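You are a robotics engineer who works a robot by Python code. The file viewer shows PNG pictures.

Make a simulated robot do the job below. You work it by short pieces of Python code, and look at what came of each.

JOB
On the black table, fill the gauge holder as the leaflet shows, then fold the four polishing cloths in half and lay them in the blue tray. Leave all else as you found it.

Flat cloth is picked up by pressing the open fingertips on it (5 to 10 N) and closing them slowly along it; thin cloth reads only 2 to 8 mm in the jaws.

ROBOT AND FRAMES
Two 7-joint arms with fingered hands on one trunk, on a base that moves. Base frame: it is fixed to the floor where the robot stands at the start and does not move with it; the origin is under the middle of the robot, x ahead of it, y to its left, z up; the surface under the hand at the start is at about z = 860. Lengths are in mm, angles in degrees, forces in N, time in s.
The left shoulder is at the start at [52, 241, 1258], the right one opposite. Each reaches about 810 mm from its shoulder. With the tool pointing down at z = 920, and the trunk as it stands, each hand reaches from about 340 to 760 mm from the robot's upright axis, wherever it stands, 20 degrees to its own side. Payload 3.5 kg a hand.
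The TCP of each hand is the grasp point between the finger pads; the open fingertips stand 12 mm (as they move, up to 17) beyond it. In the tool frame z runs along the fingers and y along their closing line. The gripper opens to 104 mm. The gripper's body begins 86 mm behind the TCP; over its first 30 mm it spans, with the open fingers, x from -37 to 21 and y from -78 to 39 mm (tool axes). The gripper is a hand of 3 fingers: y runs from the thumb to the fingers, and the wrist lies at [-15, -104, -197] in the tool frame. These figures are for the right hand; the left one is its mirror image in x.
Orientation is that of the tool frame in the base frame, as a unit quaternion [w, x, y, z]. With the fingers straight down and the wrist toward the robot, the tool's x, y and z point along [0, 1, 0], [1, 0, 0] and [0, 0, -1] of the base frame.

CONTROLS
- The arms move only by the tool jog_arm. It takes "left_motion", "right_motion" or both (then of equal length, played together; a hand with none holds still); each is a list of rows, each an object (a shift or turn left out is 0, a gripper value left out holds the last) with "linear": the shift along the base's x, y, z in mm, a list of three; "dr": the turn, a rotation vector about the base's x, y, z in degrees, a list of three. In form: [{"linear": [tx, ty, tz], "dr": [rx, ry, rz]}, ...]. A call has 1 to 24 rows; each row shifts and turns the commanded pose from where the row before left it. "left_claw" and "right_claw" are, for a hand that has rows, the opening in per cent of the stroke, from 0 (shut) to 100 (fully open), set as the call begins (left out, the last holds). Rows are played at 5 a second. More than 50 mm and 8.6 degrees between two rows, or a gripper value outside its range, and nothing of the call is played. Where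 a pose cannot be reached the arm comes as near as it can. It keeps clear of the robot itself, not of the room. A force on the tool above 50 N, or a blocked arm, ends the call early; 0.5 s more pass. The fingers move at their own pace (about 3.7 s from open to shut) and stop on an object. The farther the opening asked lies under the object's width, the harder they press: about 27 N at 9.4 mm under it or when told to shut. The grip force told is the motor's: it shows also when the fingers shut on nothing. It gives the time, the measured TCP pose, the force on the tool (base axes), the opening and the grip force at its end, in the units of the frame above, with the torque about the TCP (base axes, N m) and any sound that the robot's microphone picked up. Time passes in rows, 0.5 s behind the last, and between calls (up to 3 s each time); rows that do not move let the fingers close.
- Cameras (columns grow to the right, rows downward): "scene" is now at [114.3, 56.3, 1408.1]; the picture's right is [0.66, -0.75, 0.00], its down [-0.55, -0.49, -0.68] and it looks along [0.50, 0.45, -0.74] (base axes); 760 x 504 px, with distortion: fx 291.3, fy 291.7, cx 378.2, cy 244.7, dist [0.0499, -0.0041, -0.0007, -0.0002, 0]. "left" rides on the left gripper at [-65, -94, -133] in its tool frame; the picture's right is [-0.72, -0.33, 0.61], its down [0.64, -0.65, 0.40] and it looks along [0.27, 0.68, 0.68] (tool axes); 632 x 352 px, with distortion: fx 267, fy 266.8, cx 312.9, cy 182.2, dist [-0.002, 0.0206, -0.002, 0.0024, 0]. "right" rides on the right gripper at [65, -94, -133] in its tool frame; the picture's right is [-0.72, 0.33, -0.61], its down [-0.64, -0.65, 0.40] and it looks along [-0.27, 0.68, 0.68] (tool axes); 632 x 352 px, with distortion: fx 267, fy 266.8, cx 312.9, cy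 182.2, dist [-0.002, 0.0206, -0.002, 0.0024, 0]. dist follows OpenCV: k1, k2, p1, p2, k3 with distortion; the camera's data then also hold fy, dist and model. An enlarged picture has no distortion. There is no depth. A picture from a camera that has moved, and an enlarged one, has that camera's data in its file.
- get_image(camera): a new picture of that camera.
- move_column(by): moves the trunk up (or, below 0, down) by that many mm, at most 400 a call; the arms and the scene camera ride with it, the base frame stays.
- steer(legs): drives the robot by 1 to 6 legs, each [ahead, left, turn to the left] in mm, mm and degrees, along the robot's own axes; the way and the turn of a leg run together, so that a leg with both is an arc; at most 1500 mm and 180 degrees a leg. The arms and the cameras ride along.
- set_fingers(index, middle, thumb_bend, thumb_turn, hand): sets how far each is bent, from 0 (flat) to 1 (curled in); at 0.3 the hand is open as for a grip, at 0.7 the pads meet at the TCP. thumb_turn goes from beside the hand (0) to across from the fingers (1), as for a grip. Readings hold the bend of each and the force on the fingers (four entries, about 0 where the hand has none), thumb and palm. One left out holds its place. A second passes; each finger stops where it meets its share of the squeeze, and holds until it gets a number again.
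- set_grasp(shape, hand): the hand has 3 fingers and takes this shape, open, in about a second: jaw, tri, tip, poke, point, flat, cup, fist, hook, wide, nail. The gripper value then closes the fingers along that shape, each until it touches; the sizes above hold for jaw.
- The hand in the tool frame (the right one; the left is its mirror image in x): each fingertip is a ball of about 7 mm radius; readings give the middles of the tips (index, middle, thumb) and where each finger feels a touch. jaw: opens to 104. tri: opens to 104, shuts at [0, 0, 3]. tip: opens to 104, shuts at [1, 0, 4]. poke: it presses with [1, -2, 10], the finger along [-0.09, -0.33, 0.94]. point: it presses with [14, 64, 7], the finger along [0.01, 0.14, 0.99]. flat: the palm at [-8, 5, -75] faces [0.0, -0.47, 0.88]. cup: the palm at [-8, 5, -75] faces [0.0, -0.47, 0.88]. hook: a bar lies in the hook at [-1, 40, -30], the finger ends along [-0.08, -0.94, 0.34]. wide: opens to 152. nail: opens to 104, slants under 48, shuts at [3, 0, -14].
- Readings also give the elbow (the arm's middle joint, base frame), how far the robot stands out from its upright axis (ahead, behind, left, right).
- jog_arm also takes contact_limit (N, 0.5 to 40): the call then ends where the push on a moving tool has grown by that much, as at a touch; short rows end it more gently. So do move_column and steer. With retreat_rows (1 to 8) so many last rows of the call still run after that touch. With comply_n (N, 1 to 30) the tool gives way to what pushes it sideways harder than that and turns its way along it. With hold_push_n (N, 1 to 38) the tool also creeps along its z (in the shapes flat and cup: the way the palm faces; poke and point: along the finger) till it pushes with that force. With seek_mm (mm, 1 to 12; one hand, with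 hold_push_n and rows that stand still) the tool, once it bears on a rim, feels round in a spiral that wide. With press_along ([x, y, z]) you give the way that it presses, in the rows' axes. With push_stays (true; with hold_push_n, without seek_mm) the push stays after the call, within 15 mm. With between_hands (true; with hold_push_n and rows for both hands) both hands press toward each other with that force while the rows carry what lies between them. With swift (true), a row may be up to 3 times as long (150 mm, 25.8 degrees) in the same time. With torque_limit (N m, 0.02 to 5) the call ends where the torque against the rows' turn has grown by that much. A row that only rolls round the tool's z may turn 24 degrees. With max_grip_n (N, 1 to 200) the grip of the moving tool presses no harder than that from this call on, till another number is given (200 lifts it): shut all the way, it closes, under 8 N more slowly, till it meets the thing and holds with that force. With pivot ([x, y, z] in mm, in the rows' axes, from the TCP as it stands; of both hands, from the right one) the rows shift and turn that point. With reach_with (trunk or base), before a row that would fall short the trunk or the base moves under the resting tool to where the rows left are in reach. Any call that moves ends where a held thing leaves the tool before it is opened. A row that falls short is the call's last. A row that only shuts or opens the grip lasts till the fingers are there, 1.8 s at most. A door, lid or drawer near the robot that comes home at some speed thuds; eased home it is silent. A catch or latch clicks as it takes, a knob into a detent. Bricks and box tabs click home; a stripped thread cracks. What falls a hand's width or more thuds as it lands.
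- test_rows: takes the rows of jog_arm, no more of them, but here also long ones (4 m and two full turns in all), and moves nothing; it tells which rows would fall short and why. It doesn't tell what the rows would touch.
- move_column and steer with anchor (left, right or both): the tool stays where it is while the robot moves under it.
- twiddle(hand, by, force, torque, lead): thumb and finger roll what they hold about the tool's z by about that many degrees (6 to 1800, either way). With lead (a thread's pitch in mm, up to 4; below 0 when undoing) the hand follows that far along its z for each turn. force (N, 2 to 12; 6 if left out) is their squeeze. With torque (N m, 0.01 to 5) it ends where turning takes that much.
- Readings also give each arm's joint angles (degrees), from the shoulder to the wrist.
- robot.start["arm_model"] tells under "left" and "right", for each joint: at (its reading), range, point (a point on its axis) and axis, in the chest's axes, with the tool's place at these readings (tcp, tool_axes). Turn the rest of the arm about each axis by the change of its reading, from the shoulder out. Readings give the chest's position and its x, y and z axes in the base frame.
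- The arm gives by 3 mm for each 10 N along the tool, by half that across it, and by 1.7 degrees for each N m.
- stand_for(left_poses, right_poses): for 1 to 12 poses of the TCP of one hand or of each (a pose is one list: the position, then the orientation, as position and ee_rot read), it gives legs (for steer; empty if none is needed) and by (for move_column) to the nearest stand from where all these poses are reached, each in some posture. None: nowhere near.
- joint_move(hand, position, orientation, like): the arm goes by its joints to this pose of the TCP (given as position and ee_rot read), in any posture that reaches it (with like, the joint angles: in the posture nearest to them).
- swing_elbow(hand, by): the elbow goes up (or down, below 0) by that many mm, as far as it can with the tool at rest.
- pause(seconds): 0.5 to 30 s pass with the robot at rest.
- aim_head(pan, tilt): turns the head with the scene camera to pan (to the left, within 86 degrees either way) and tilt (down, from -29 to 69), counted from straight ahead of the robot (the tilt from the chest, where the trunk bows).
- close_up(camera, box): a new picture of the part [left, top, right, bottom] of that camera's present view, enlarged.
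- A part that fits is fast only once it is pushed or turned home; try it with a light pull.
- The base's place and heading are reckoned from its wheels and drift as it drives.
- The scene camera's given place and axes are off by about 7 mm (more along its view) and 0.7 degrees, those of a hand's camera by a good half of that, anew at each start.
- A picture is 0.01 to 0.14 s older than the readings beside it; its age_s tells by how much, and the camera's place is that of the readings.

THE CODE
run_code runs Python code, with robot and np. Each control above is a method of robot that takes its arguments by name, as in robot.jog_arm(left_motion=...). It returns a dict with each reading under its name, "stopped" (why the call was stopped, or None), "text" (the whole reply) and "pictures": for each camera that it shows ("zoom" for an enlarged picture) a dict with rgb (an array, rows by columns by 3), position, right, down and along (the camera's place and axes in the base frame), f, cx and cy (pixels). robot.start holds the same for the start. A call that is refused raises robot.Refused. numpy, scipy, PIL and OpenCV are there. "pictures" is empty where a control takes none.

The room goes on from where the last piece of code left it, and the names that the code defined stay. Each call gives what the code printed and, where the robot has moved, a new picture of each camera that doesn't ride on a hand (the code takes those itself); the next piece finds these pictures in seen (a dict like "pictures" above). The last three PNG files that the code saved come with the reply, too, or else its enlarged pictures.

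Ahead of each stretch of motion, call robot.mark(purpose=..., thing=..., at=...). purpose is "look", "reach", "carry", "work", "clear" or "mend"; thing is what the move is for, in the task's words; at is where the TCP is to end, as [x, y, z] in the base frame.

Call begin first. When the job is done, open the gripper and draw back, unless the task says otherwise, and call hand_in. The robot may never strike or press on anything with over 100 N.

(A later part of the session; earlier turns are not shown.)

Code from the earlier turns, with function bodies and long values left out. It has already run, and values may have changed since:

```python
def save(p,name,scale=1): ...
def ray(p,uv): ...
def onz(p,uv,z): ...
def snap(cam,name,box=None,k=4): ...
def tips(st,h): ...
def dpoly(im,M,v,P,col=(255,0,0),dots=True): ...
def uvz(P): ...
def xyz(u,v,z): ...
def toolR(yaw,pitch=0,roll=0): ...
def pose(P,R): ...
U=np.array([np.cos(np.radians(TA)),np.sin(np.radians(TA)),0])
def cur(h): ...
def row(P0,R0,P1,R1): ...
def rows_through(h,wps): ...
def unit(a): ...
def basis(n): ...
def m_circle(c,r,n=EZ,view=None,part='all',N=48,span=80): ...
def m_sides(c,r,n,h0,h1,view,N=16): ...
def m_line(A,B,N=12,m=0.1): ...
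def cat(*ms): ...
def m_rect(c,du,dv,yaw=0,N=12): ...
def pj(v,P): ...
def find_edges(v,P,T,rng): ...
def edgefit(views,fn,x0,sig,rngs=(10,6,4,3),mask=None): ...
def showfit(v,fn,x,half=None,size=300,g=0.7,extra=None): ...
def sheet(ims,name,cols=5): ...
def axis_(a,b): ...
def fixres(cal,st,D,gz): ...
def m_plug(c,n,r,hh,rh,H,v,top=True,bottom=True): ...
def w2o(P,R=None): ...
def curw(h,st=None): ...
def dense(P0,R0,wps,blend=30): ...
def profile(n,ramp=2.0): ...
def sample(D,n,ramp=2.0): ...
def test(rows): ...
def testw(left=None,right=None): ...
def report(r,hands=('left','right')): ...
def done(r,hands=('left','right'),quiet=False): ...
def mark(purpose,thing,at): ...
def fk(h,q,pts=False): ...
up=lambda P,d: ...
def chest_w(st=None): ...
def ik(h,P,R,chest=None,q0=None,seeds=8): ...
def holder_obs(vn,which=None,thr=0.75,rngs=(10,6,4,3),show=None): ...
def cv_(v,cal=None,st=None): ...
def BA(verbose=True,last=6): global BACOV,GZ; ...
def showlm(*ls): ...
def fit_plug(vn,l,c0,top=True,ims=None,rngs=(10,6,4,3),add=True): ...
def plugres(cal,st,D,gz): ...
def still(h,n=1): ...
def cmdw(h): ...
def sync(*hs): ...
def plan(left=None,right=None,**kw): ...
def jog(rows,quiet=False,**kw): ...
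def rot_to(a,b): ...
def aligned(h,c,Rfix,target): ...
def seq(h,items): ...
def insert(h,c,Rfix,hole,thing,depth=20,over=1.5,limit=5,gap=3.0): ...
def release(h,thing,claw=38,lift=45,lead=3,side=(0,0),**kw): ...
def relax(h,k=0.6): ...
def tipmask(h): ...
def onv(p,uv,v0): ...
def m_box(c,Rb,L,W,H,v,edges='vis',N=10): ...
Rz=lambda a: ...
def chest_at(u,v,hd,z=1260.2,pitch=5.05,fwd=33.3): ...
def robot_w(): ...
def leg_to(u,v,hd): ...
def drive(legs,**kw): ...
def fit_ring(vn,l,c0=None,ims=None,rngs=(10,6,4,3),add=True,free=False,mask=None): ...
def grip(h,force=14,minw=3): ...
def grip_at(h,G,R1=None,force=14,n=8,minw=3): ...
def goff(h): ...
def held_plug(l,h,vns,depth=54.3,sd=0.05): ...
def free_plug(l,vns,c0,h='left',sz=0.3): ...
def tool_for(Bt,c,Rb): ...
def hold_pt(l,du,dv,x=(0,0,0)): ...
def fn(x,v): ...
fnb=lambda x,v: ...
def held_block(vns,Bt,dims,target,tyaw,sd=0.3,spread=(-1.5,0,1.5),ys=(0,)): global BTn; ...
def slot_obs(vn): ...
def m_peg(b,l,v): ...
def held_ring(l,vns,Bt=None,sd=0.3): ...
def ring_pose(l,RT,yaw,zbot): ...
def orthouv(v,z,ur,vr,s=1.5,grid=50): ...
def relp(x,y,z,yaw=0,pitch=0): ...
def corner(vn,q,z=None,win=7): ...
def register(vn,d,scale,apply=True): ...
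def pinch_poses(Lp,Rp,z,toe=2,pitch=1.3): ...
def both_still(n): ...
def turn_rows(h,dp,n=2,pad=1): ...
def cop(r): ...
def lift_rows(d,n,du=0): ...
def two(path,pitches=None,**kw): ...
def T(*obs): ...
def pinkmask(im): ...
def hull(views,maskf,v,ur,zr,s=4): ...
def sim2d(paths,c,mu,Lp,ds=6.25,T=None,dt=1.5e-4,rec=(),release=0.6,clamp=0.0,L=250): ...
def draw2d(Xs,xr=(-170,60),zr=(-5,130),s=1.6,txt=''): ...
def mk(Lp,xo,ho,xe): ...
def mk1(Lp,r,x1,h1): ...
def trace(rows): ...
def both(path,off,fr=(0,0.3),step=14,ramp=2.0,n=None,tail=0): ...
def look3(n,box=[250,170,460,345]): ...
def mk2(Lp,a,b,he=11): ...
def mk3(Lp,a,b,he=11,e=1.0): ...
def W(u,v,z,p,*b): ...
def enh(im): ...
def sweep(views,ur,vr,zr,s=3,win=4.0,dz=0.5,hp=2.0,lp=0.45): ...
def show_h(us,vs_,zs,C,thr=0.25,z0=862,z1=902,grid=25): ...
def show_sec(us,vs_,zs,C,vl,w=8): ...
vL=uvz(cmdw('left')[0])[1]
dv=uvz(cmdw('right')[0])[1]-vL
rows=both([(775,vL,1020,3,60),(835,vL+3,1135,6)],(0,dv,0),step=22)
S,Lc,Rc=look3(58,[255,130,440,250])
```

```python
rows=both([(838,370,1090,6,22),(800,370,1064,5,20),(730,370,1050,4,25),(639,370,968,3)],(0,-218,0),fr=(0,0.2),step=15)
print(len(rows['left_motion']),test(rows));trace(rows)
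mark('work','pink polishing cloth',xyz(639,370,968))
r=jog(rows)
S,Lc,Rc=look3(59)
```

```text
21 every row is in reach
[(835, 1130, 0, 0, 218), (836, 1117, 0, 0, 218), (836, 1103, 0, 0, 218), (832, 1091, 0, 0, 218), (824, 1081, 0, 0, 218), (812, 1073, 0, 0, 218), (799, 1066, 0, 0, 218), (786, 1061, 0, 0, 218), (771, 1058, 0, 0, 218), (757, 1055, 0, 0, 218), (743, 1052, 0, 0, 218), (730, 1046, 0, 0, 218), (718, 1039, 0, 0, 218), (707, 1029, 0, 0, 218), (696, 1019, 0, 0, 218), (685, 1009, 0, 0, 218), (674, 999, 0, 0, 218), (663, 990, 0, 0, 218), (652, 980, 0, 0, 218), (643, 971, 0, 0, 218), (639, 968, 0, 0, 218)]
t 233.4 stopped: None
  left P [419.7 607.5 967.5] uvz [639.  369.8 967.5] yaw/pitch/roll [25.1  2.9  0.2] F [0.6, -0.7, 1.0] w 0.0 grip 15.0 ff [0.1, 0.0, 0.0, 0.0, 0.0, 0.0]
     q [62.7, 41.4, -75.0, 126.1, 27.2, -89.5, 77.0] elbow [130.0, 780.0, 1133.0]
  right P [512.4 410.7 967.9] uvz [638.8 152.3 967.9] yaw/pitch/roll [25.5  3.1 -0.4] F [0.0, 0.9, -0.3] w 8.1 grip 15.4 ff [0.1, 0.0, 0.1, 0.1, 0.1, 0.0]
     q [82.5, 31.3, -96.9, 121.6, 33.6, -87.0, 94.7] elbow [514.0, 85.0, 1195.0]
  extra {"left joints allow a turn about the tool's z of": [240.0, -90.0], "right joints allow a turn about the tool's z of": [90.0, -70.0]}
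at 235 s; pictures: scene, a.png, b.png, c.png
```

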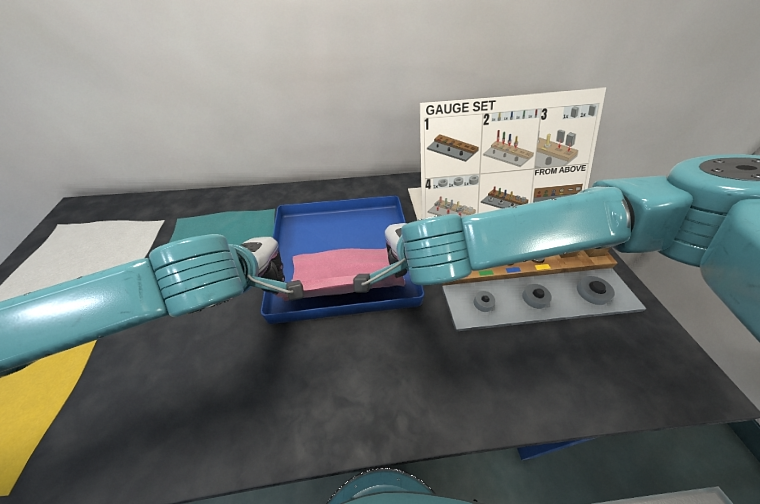

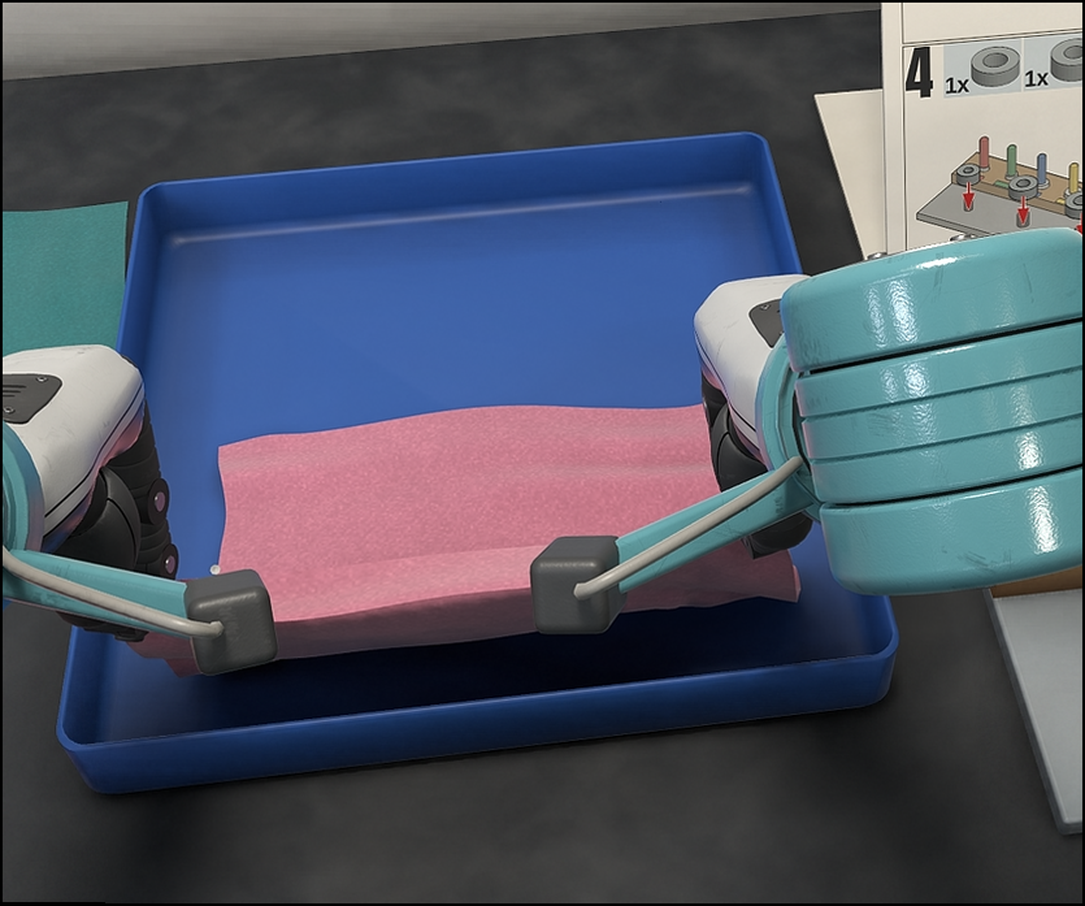

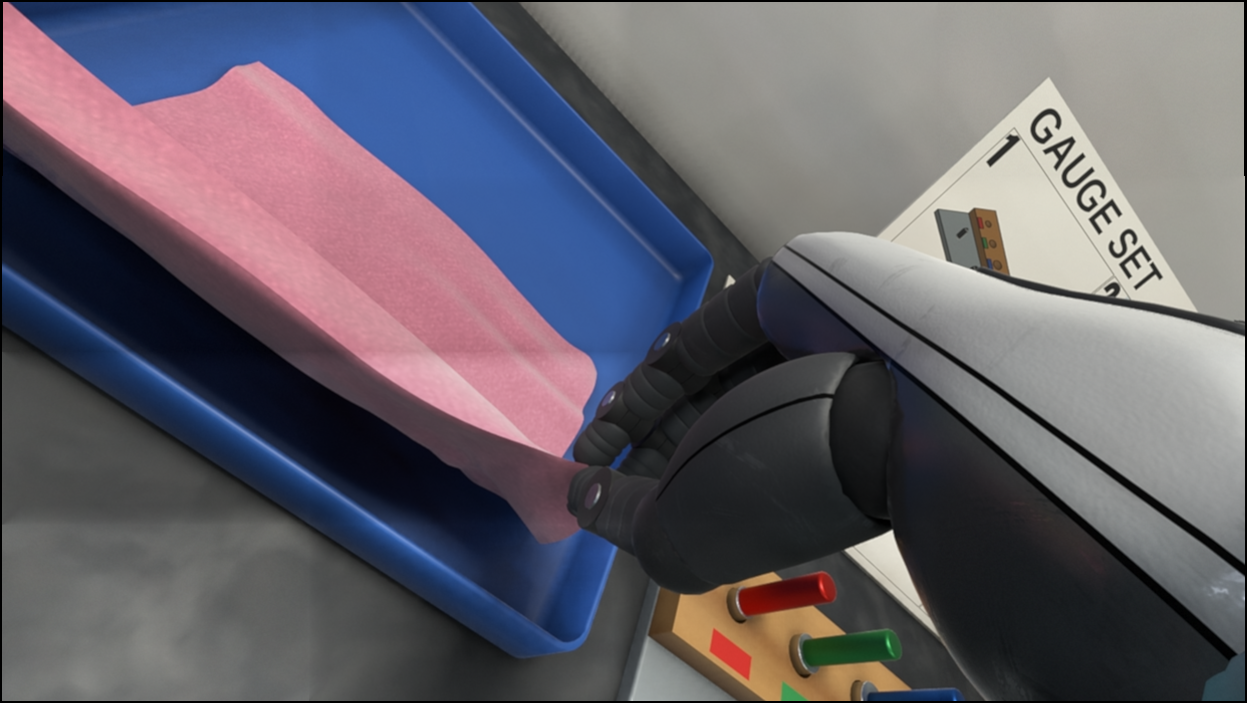

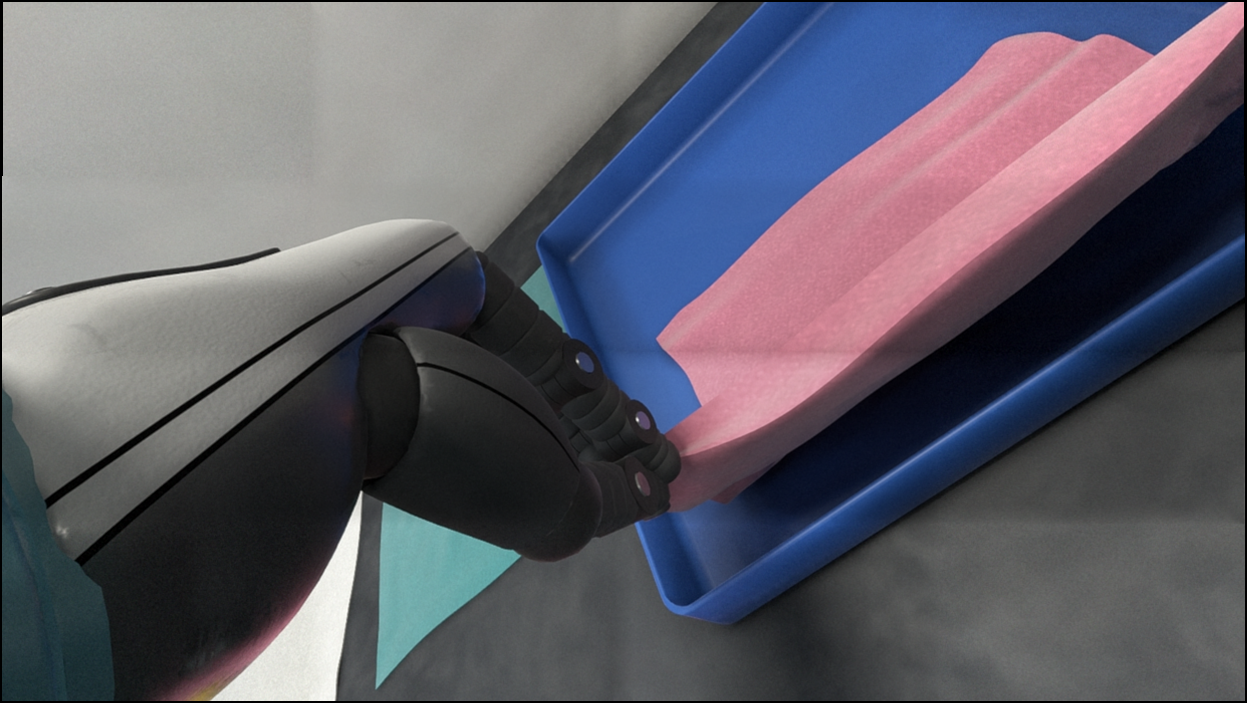

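```python
snap('right','r60',[0,0,330,300],4);snap('left','l60',[290,0,632,300],4);snap('scene','s60',[285,240,410,300],6)
print('BL',T((S,np.array([218,446])/1.3),(Lc,[657,341])),T((Rc,[259,62]),(Lc,[657,341])))
SW=sweep([cv_('l60'),cv_('r60'),cv_('s60')],(700,830),(110,395),(858,890),win=3,hp=1.2,lp=0.35)
sheet(show_sec(*SW,[360,330,300,260,220,180,160,145],w=6),'b.png',2)
sheet([orthouv(x,867,(640,830),(100,410),2.2,25) for x in ('l60','r60','s60')],'a.png',2)
```

```text
BL (array([796.8, 376.7, 855.6]), [0.0, 0.0]) (array([792. , 375.3, 860.9]), [0.7, 0.7])
at 235 s; pictures: b.png, a.png
```

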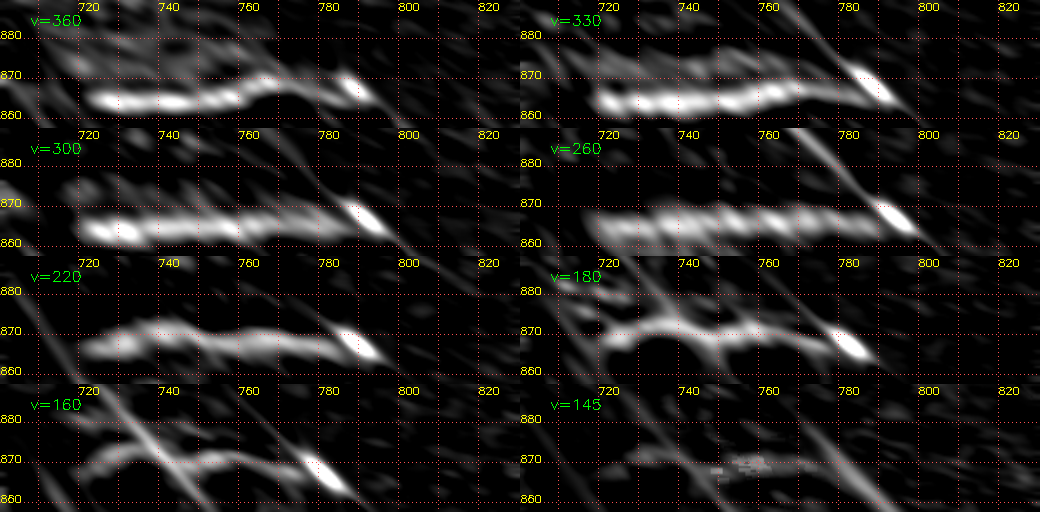

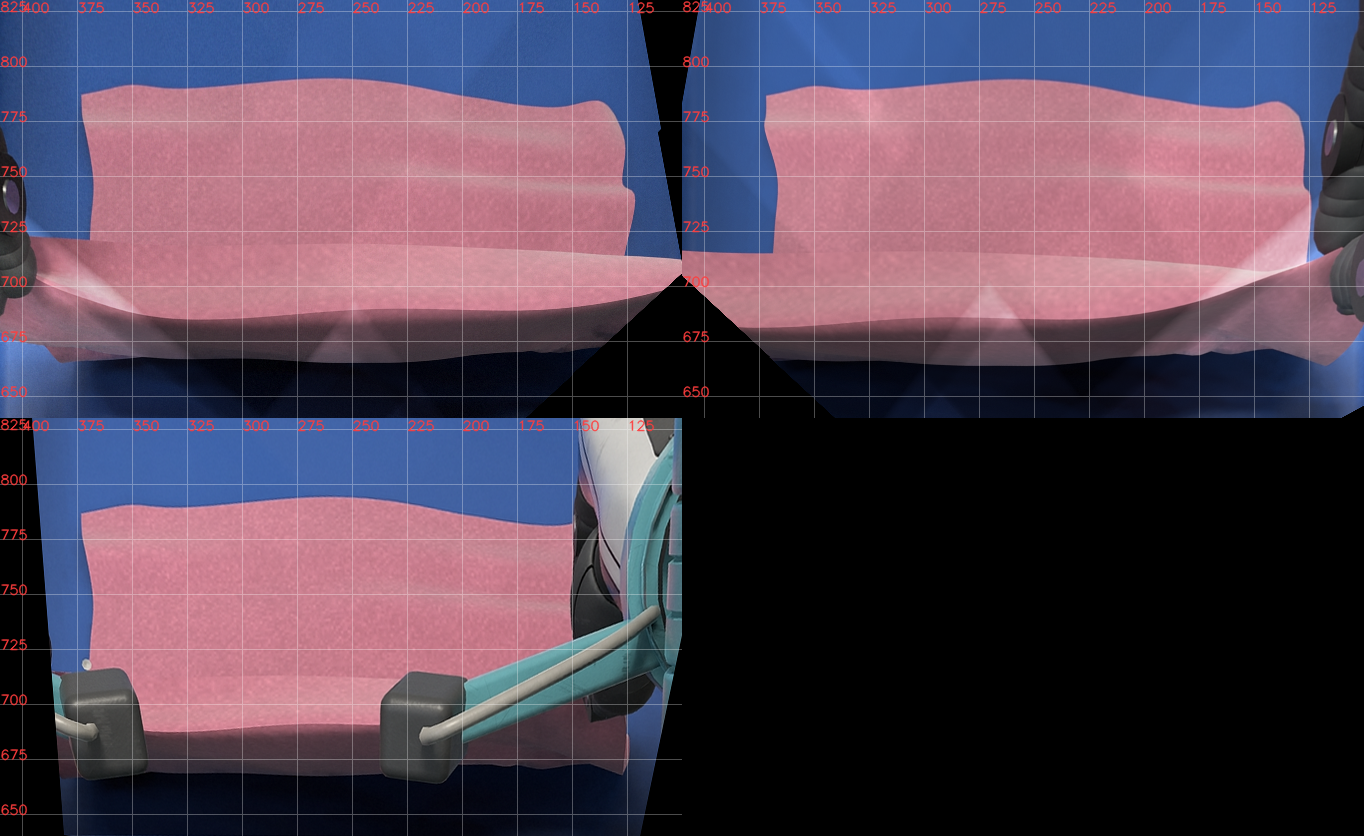

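```python
rows=plan([W(678,369,948,5,20),W(735,366,914,9,20),W(773,364,902,10,10),W(772,364,883,6)],[W(680,151,948,5,20),W(739,148,914,9,20),W(780,146,900,10,10),W(780,146,884,6)],step=13)
print(len(rows['left_motion']),test(rows));trace(rows)
mark('work','pink polishing cloth',xyz(772,364,883))
r=jog(rows)
S,Lc,Rc=look3(61)
```

```text
16 every row is in reach
[(643, 966, 0, 0, 218), (652, 961, 1, 0, 218), (663, 956, 1, 0, 218), (673, 950, 2, 0, 218), (684, 944, 2, 0, 218), (694, 938, 3, 0, 218), (704, 932, 3, 0, 218), (715, 926, 4, 0, 218), (725, 920, 4, 0, 218), (736, 915, 5, -1, 218), (747, 910, 5, -1, 218), (758, 907, 6, -1, 218), (769, 902, 6, -1, 218), (773, 895, 7, 0, 218), (772, 886, 8, 1, 218), (772, 883, 8, 1, 218)]
t 238.5 stopped: None
  left P [542.9 659.2 882.6] uvz [772.6 364.  882.6] yaw/pitch/roll [25.4  6.3 -0.2] F [0.1, -0.9, 1.5] w 0.0 grip 15.1 ff [0.0, 0.1, 0.1, 0.1, 0.0, 0.0]
     q [61.4, 28.9, -77.2, 87.2, 21.4, -63.1, 68.2] elbow [176.0, 738.0, 1109.0]
  right P [642.9 464.9 884.1] uvz [779.9 145.6 884.1] yaw/pitch/roll [25.3  6.3 -0.1] F [-0.4, -0.2, 0.5] w 8.1 grip 15.0 ff [0.0, 0.0, 0.0, 0.0, 0.0, 0.0]
     q [76.8, 21.9, -99.4, 82.0, 28.9, -59.2, 83.9] elbow [503.0, 131.0, 1162.0]
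  extra {"left joints allow a turn about the tool's z of": [40.0, -90.0], "right joints allow a turn about the tool's z of": [80.0, -40.0]}
at 239 s; pictures: scene, a.png, b.png, c.png
```

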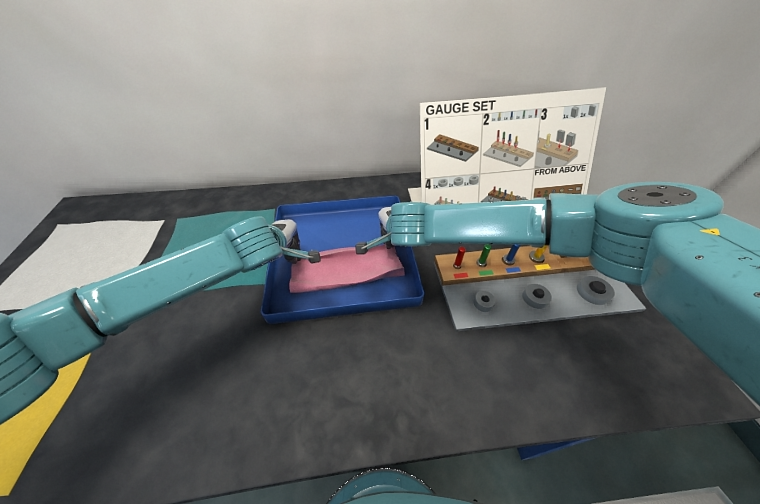

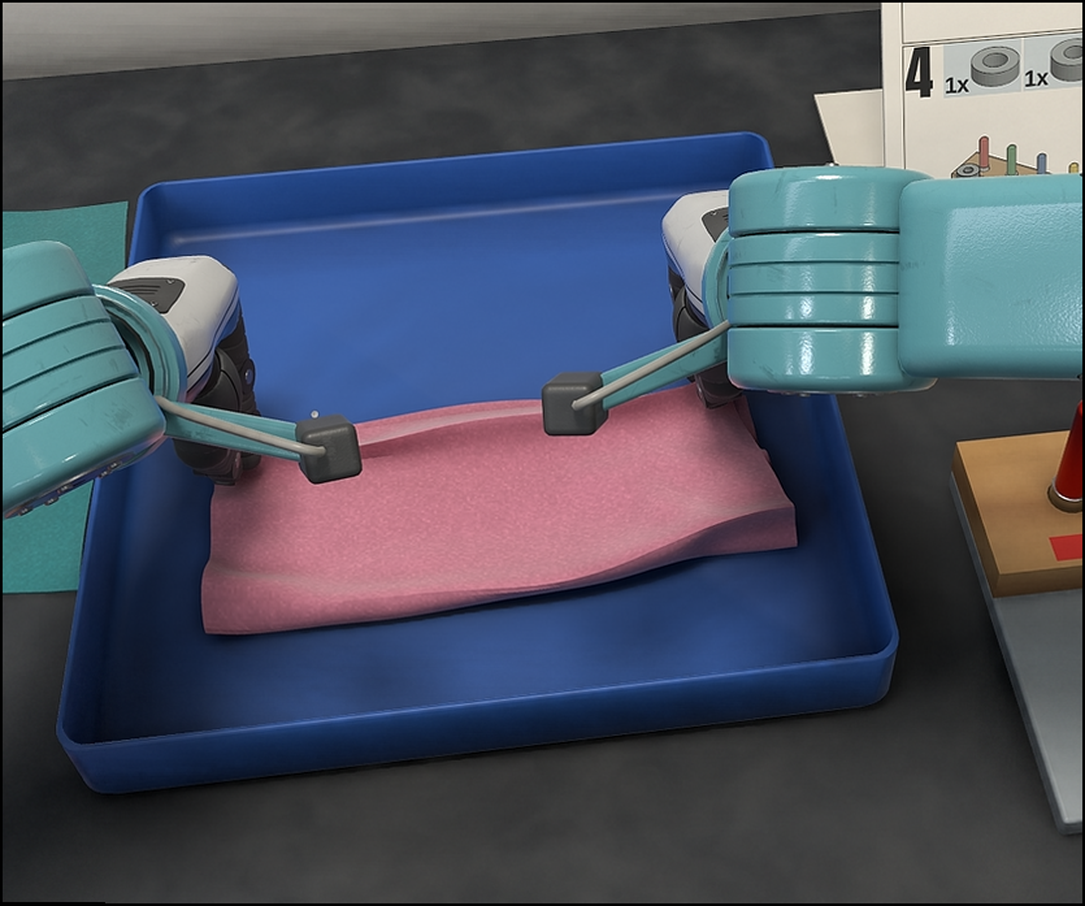

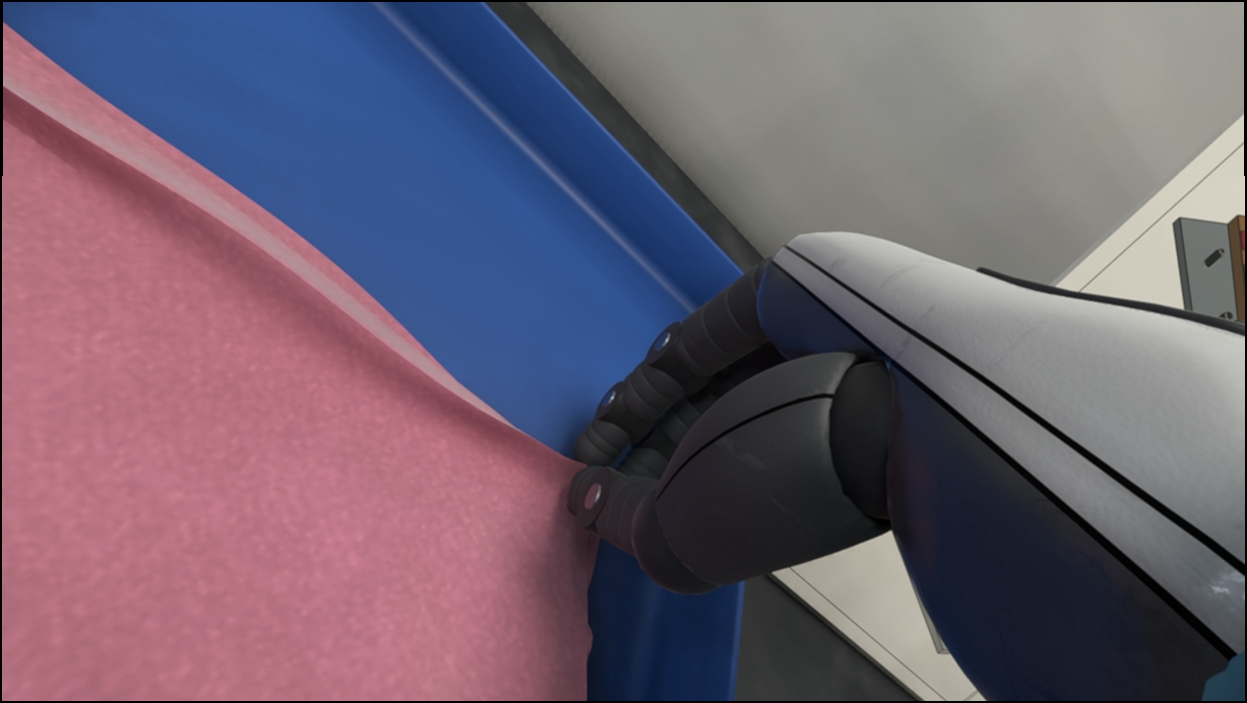

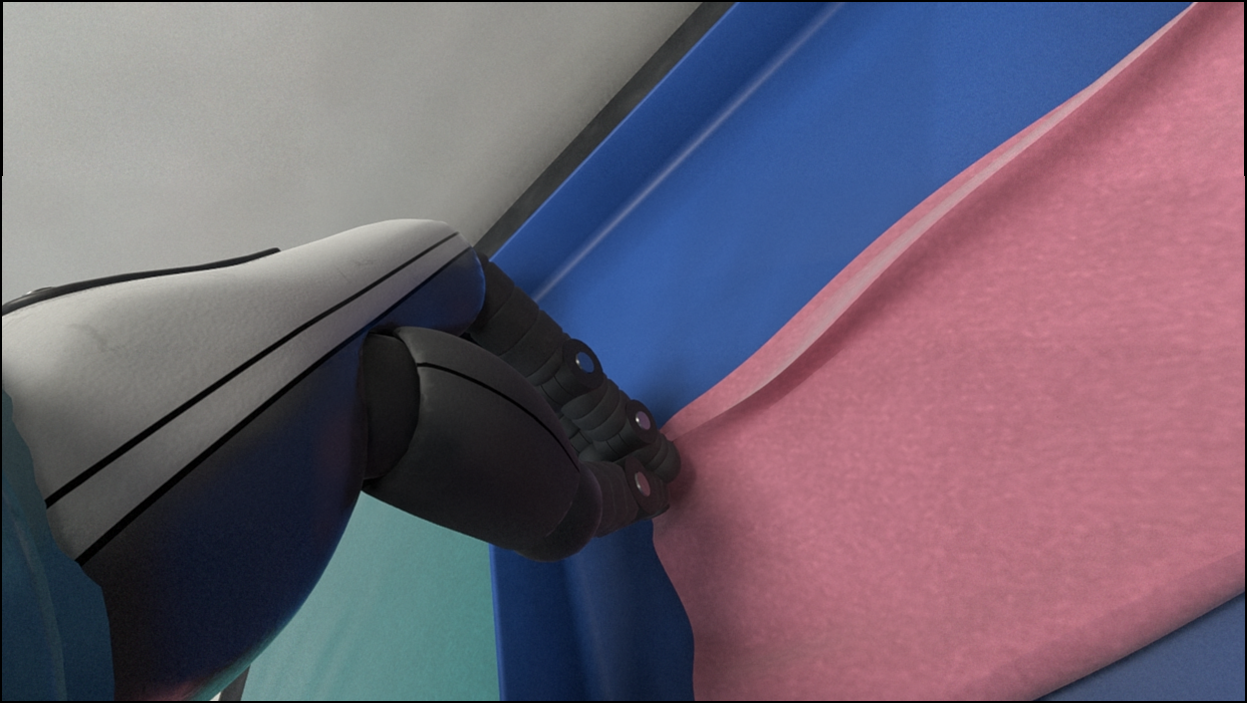

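```python
def survey(n,ur,vl,zc=868,zr=(858,900),vr=(110,395),sbox=[285,225,415,300]):
    snap('right','r%d'%n,[0,0,330,352],4);snap('left','l%d'%n,[290,0,632,352],4);snap('scene','s%d'%n,sbox,6)
    SW=sweep([cv_(k+str(n)) for k in 'lrs'],ur,vr,zr,win=3,hp=1.2,lp=0.35)
    sheet(show_sec(*SW,vl,w=6),'b.png',2)
    sheet([orthouv(k+str(n),zc,ur,(vr[0]-10,vr[1]+15),2.2,25) for k in 'lrs'],'a.png',2)
survey(62,(660,815),[350,320,290,260,220,190,170,155])
```

```text
at 239 s; pictures: b.png, a.png
```

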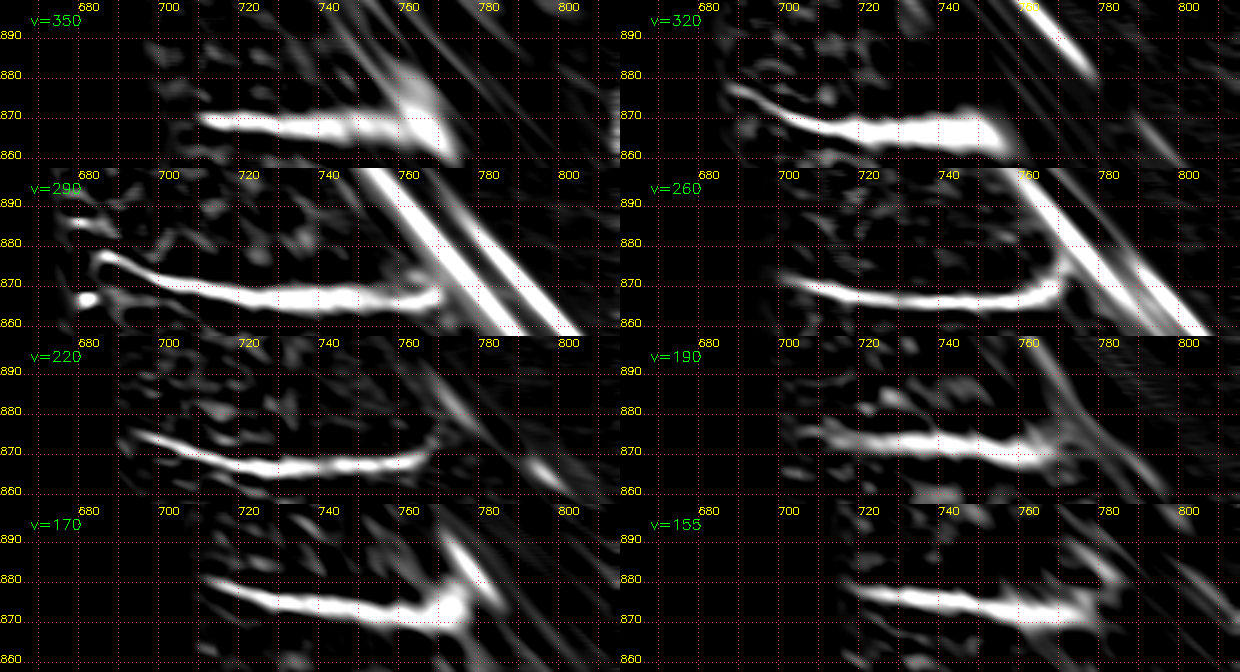

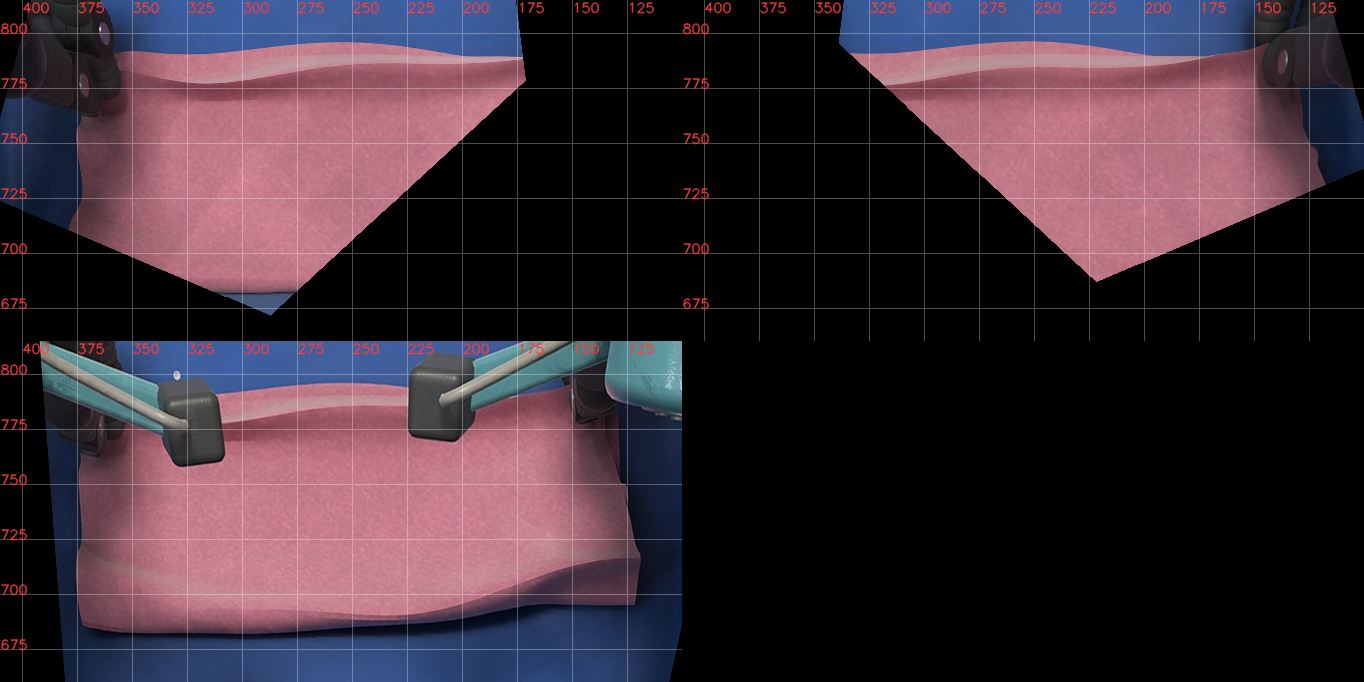

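```python
rows=plan([W(772,364,915,4,18),W(760,352,960,0.35)],[W(780,146,915,4,18),W(762,134,960,0.35)],step=18,lead=4,ramp=1.8)
print(len(rows['left_motion']),test(rows))
mark('clear','pink polishing cloth',xyz(760,352,960))
r=jog(rows,left_claw=23,right_claw=23)
S,Lc,Rc=look3(63)
```

```text
10 every row is in reach
t 241.8 stopped: None
  left P [536.6 642.9 960.2] uvz [759.9 351.9 960.2] yaw/pitch/roll [25.3  0.5  0.1] F [0.0, -0.1, 0.1] w 22.7 grip 0.0 ff [0.0, 0.0, 0.0, 0.0, 0.1, 0.1]
     q [70.0, 29.1, -74.1, 93.5, 35.3, -76.0, 63.5] elbow [193.0, 747.0, 1147.0]
  right P [631.2 446.  960. ] uvz [761.3 133.5 960. ] yaw/pitch/roll [25.4  0.5 -0.1] F [-0.5, 0.1, -0.4] w 24.7 grip 0.1 ff [0.0, 0.1, 0.0, 0.0, 0.0, 0.1]
     q [86.0, 27.2, -96.4, 91.7, 44.4, -67.3, 76.6] elbow [516.0, 109.0, 1210.0]
  extra {"left joints allow a turn about the tool's z of": [110.0, -100.0], "right joints allow a turn about the tool's z of": [90.0, -110.0]}
at 242 s; pictures: scene, a.png, b.png, c.png
```

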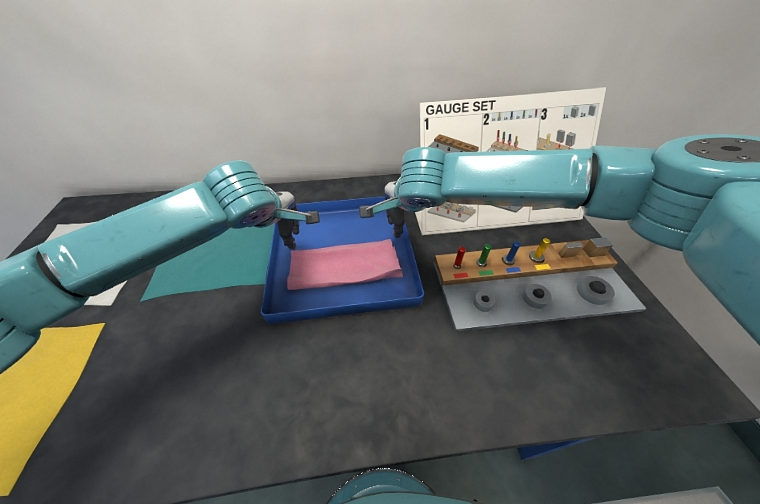

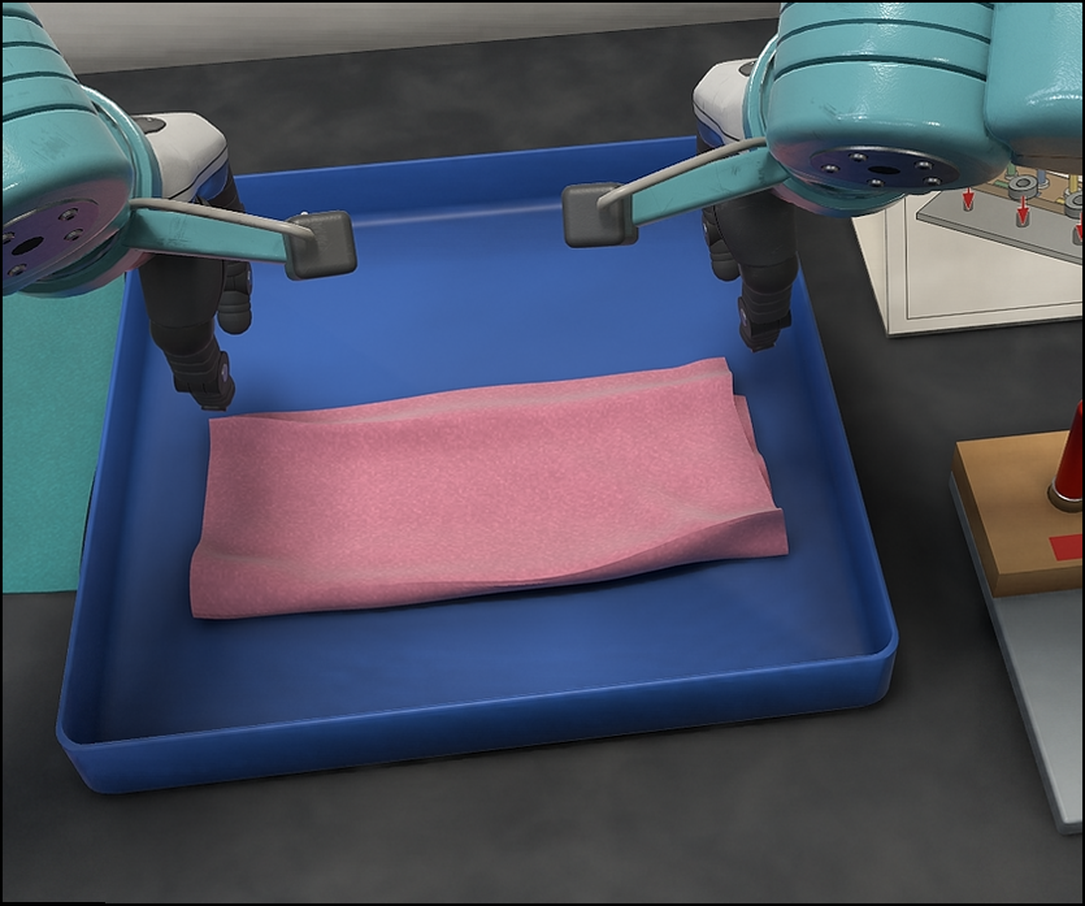

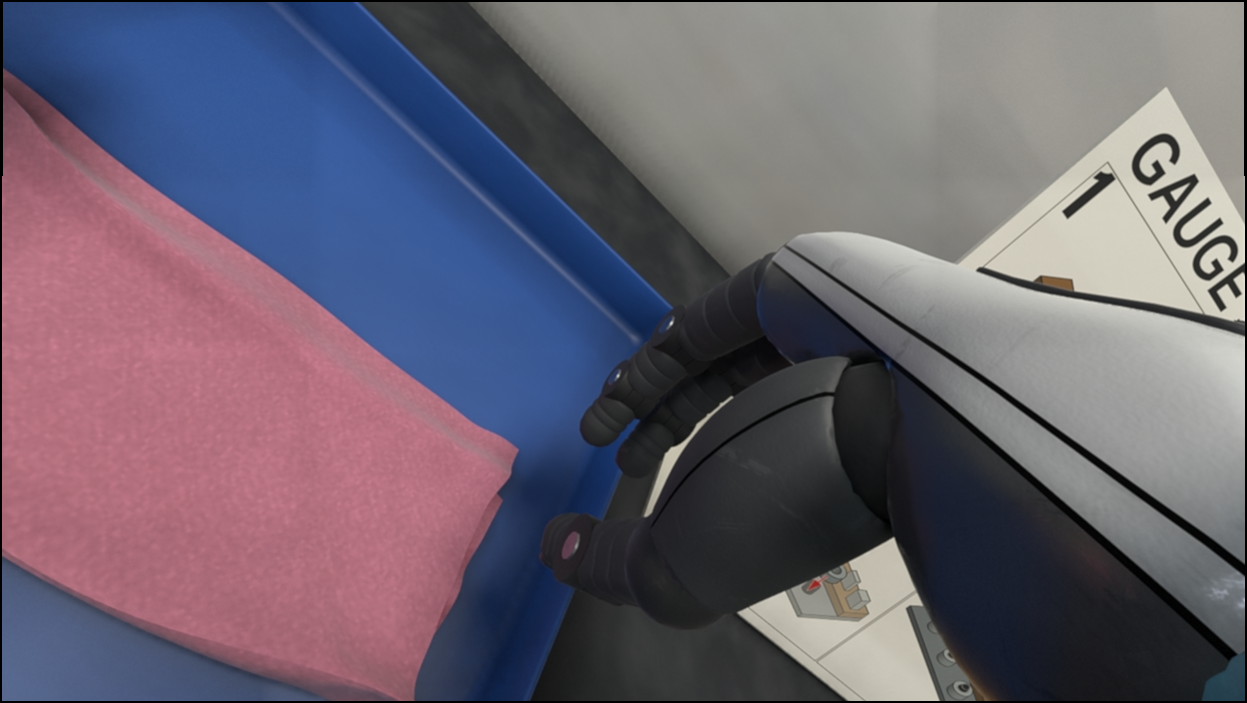

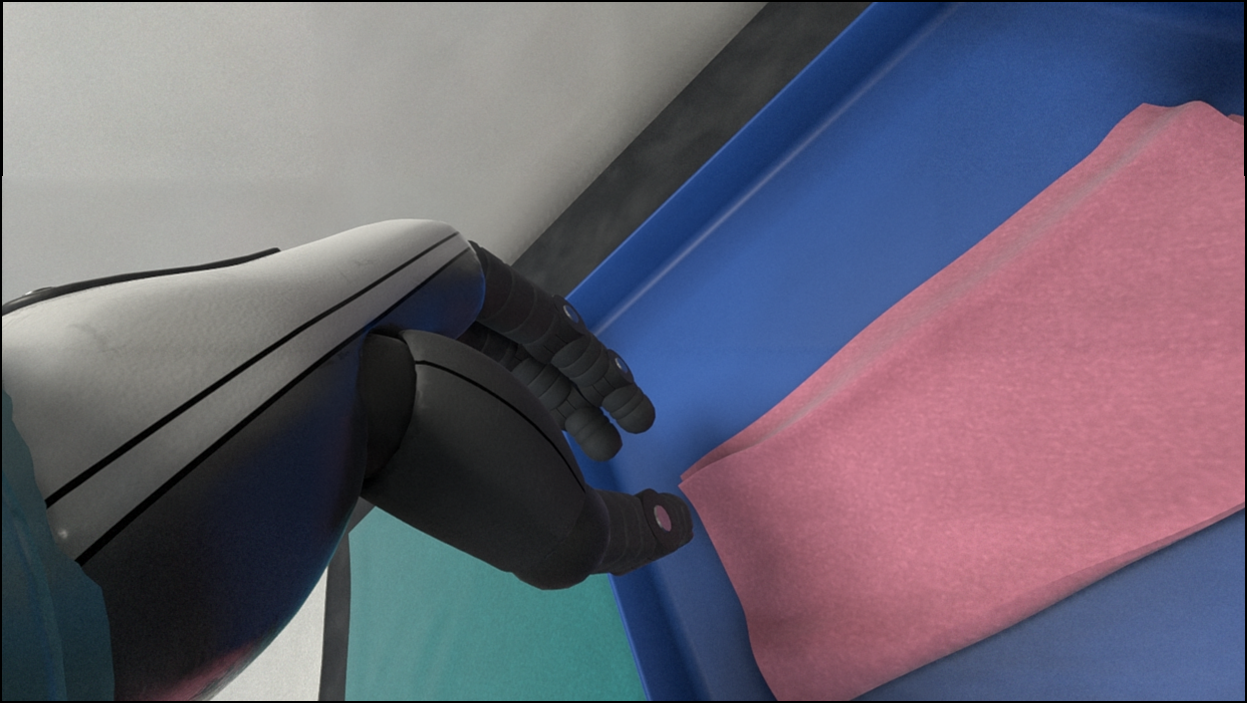

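```python
survey(64,(660,840),[365,340,290,260,220,190,160,145])
print('TL',T((S,np.array([209,419])/1.3),(Lc,[679,487])),'TR',T((Rc,[518,449]),(Lc,[1143,103])))
```

```text
TL (array([792. , 374.8, 880.3]), [0.1, 0.1]) TR (array([811.5, 133.5, 864.7]), [0.2, 0.2])
at 242 s; pictures: b.png, a.png
```

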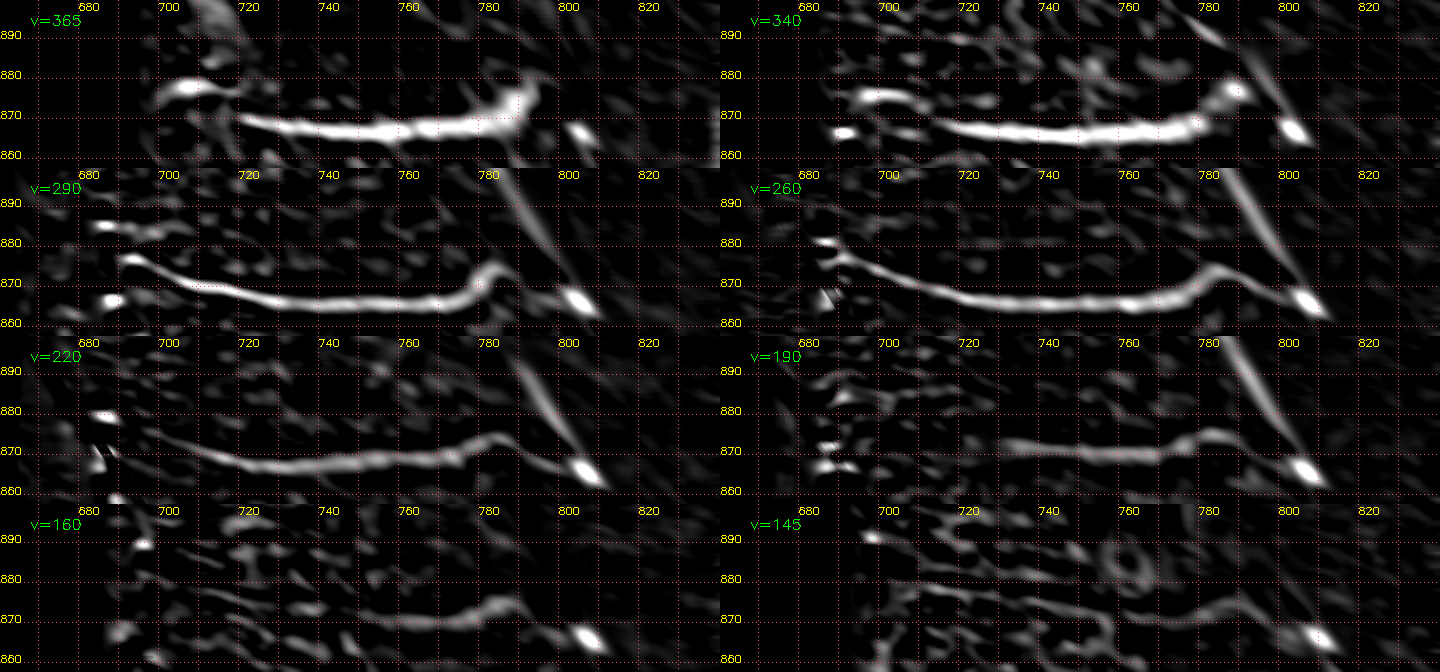

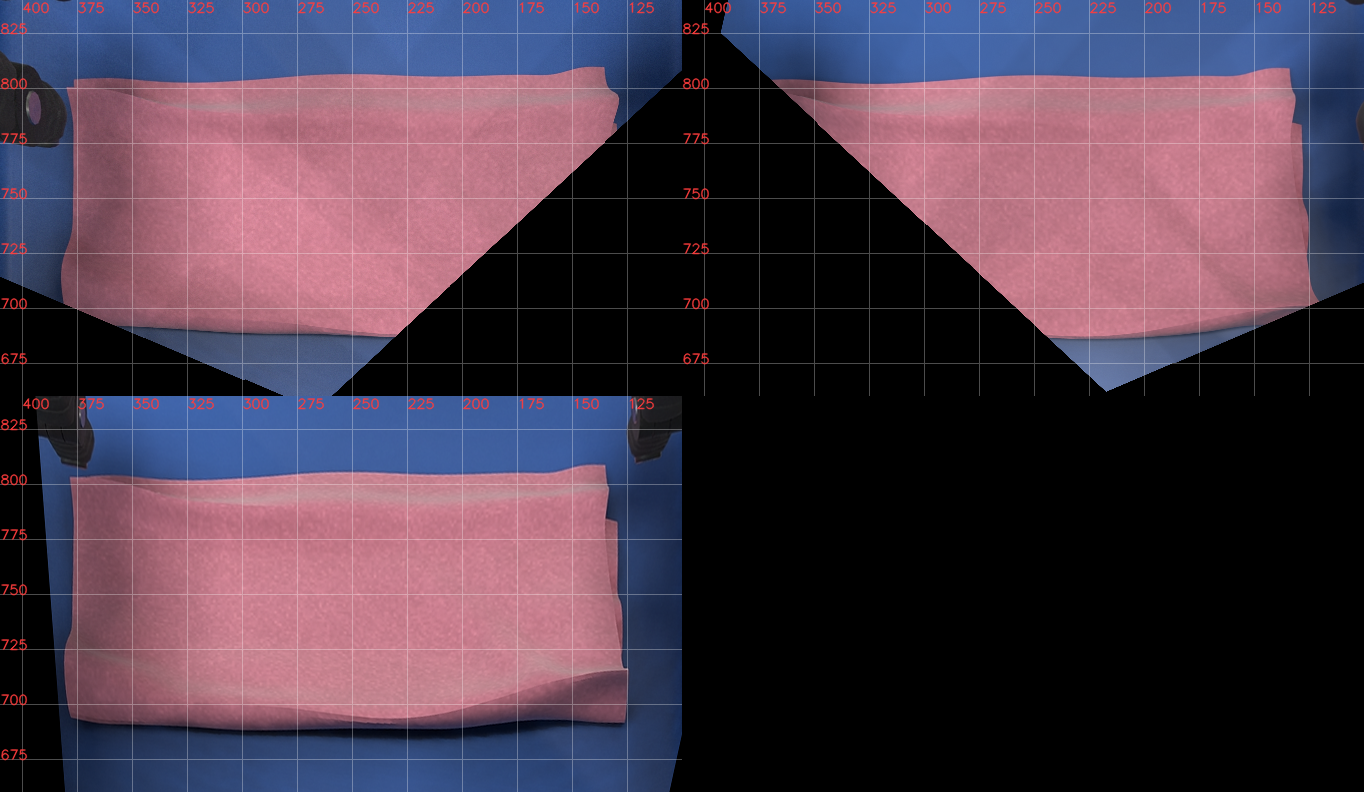

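```python
rows=plan(None,[W(704,147,925,0.35,22),W(698,148,886.5,0.35)],step=18,ramp=1.8)
print(len(rows['right_motion']),test(rows))
mark('mend','pink polishing cloth',xyz(698,148,886.5))
r=jog(rows)
snap('right','r65',[150,100,480,352],3);save(cv_('r65'),'b.png',1)
snap('scene','s65',[340,235,430,300],6);save(cv_('s65'),'a.png',1.5)
```

```text
8 every row is in reach
t 243.8 stopped: None
  right P [568.  432.3 886.5] uvz [698.3 148.1 886.5] yaw/pitch/roll [25.4  0.5 -0.1] F [0.0, 0.5, 0.4] w 24.7 grip 0.0 ff [0.0, 0.0, 0.0, 0.0, 0.0, 0.0]
     q [77.2, 27.2, -100.8, 100.0, 31.3, -70.0, 89.2] elbow [506.0, 103.0, 1166.0]
  extra {"right joints allow a turn about the tool's z of": [60.0, -50.0]}
at 244 s; pictures: scene, b.png, a.png
```

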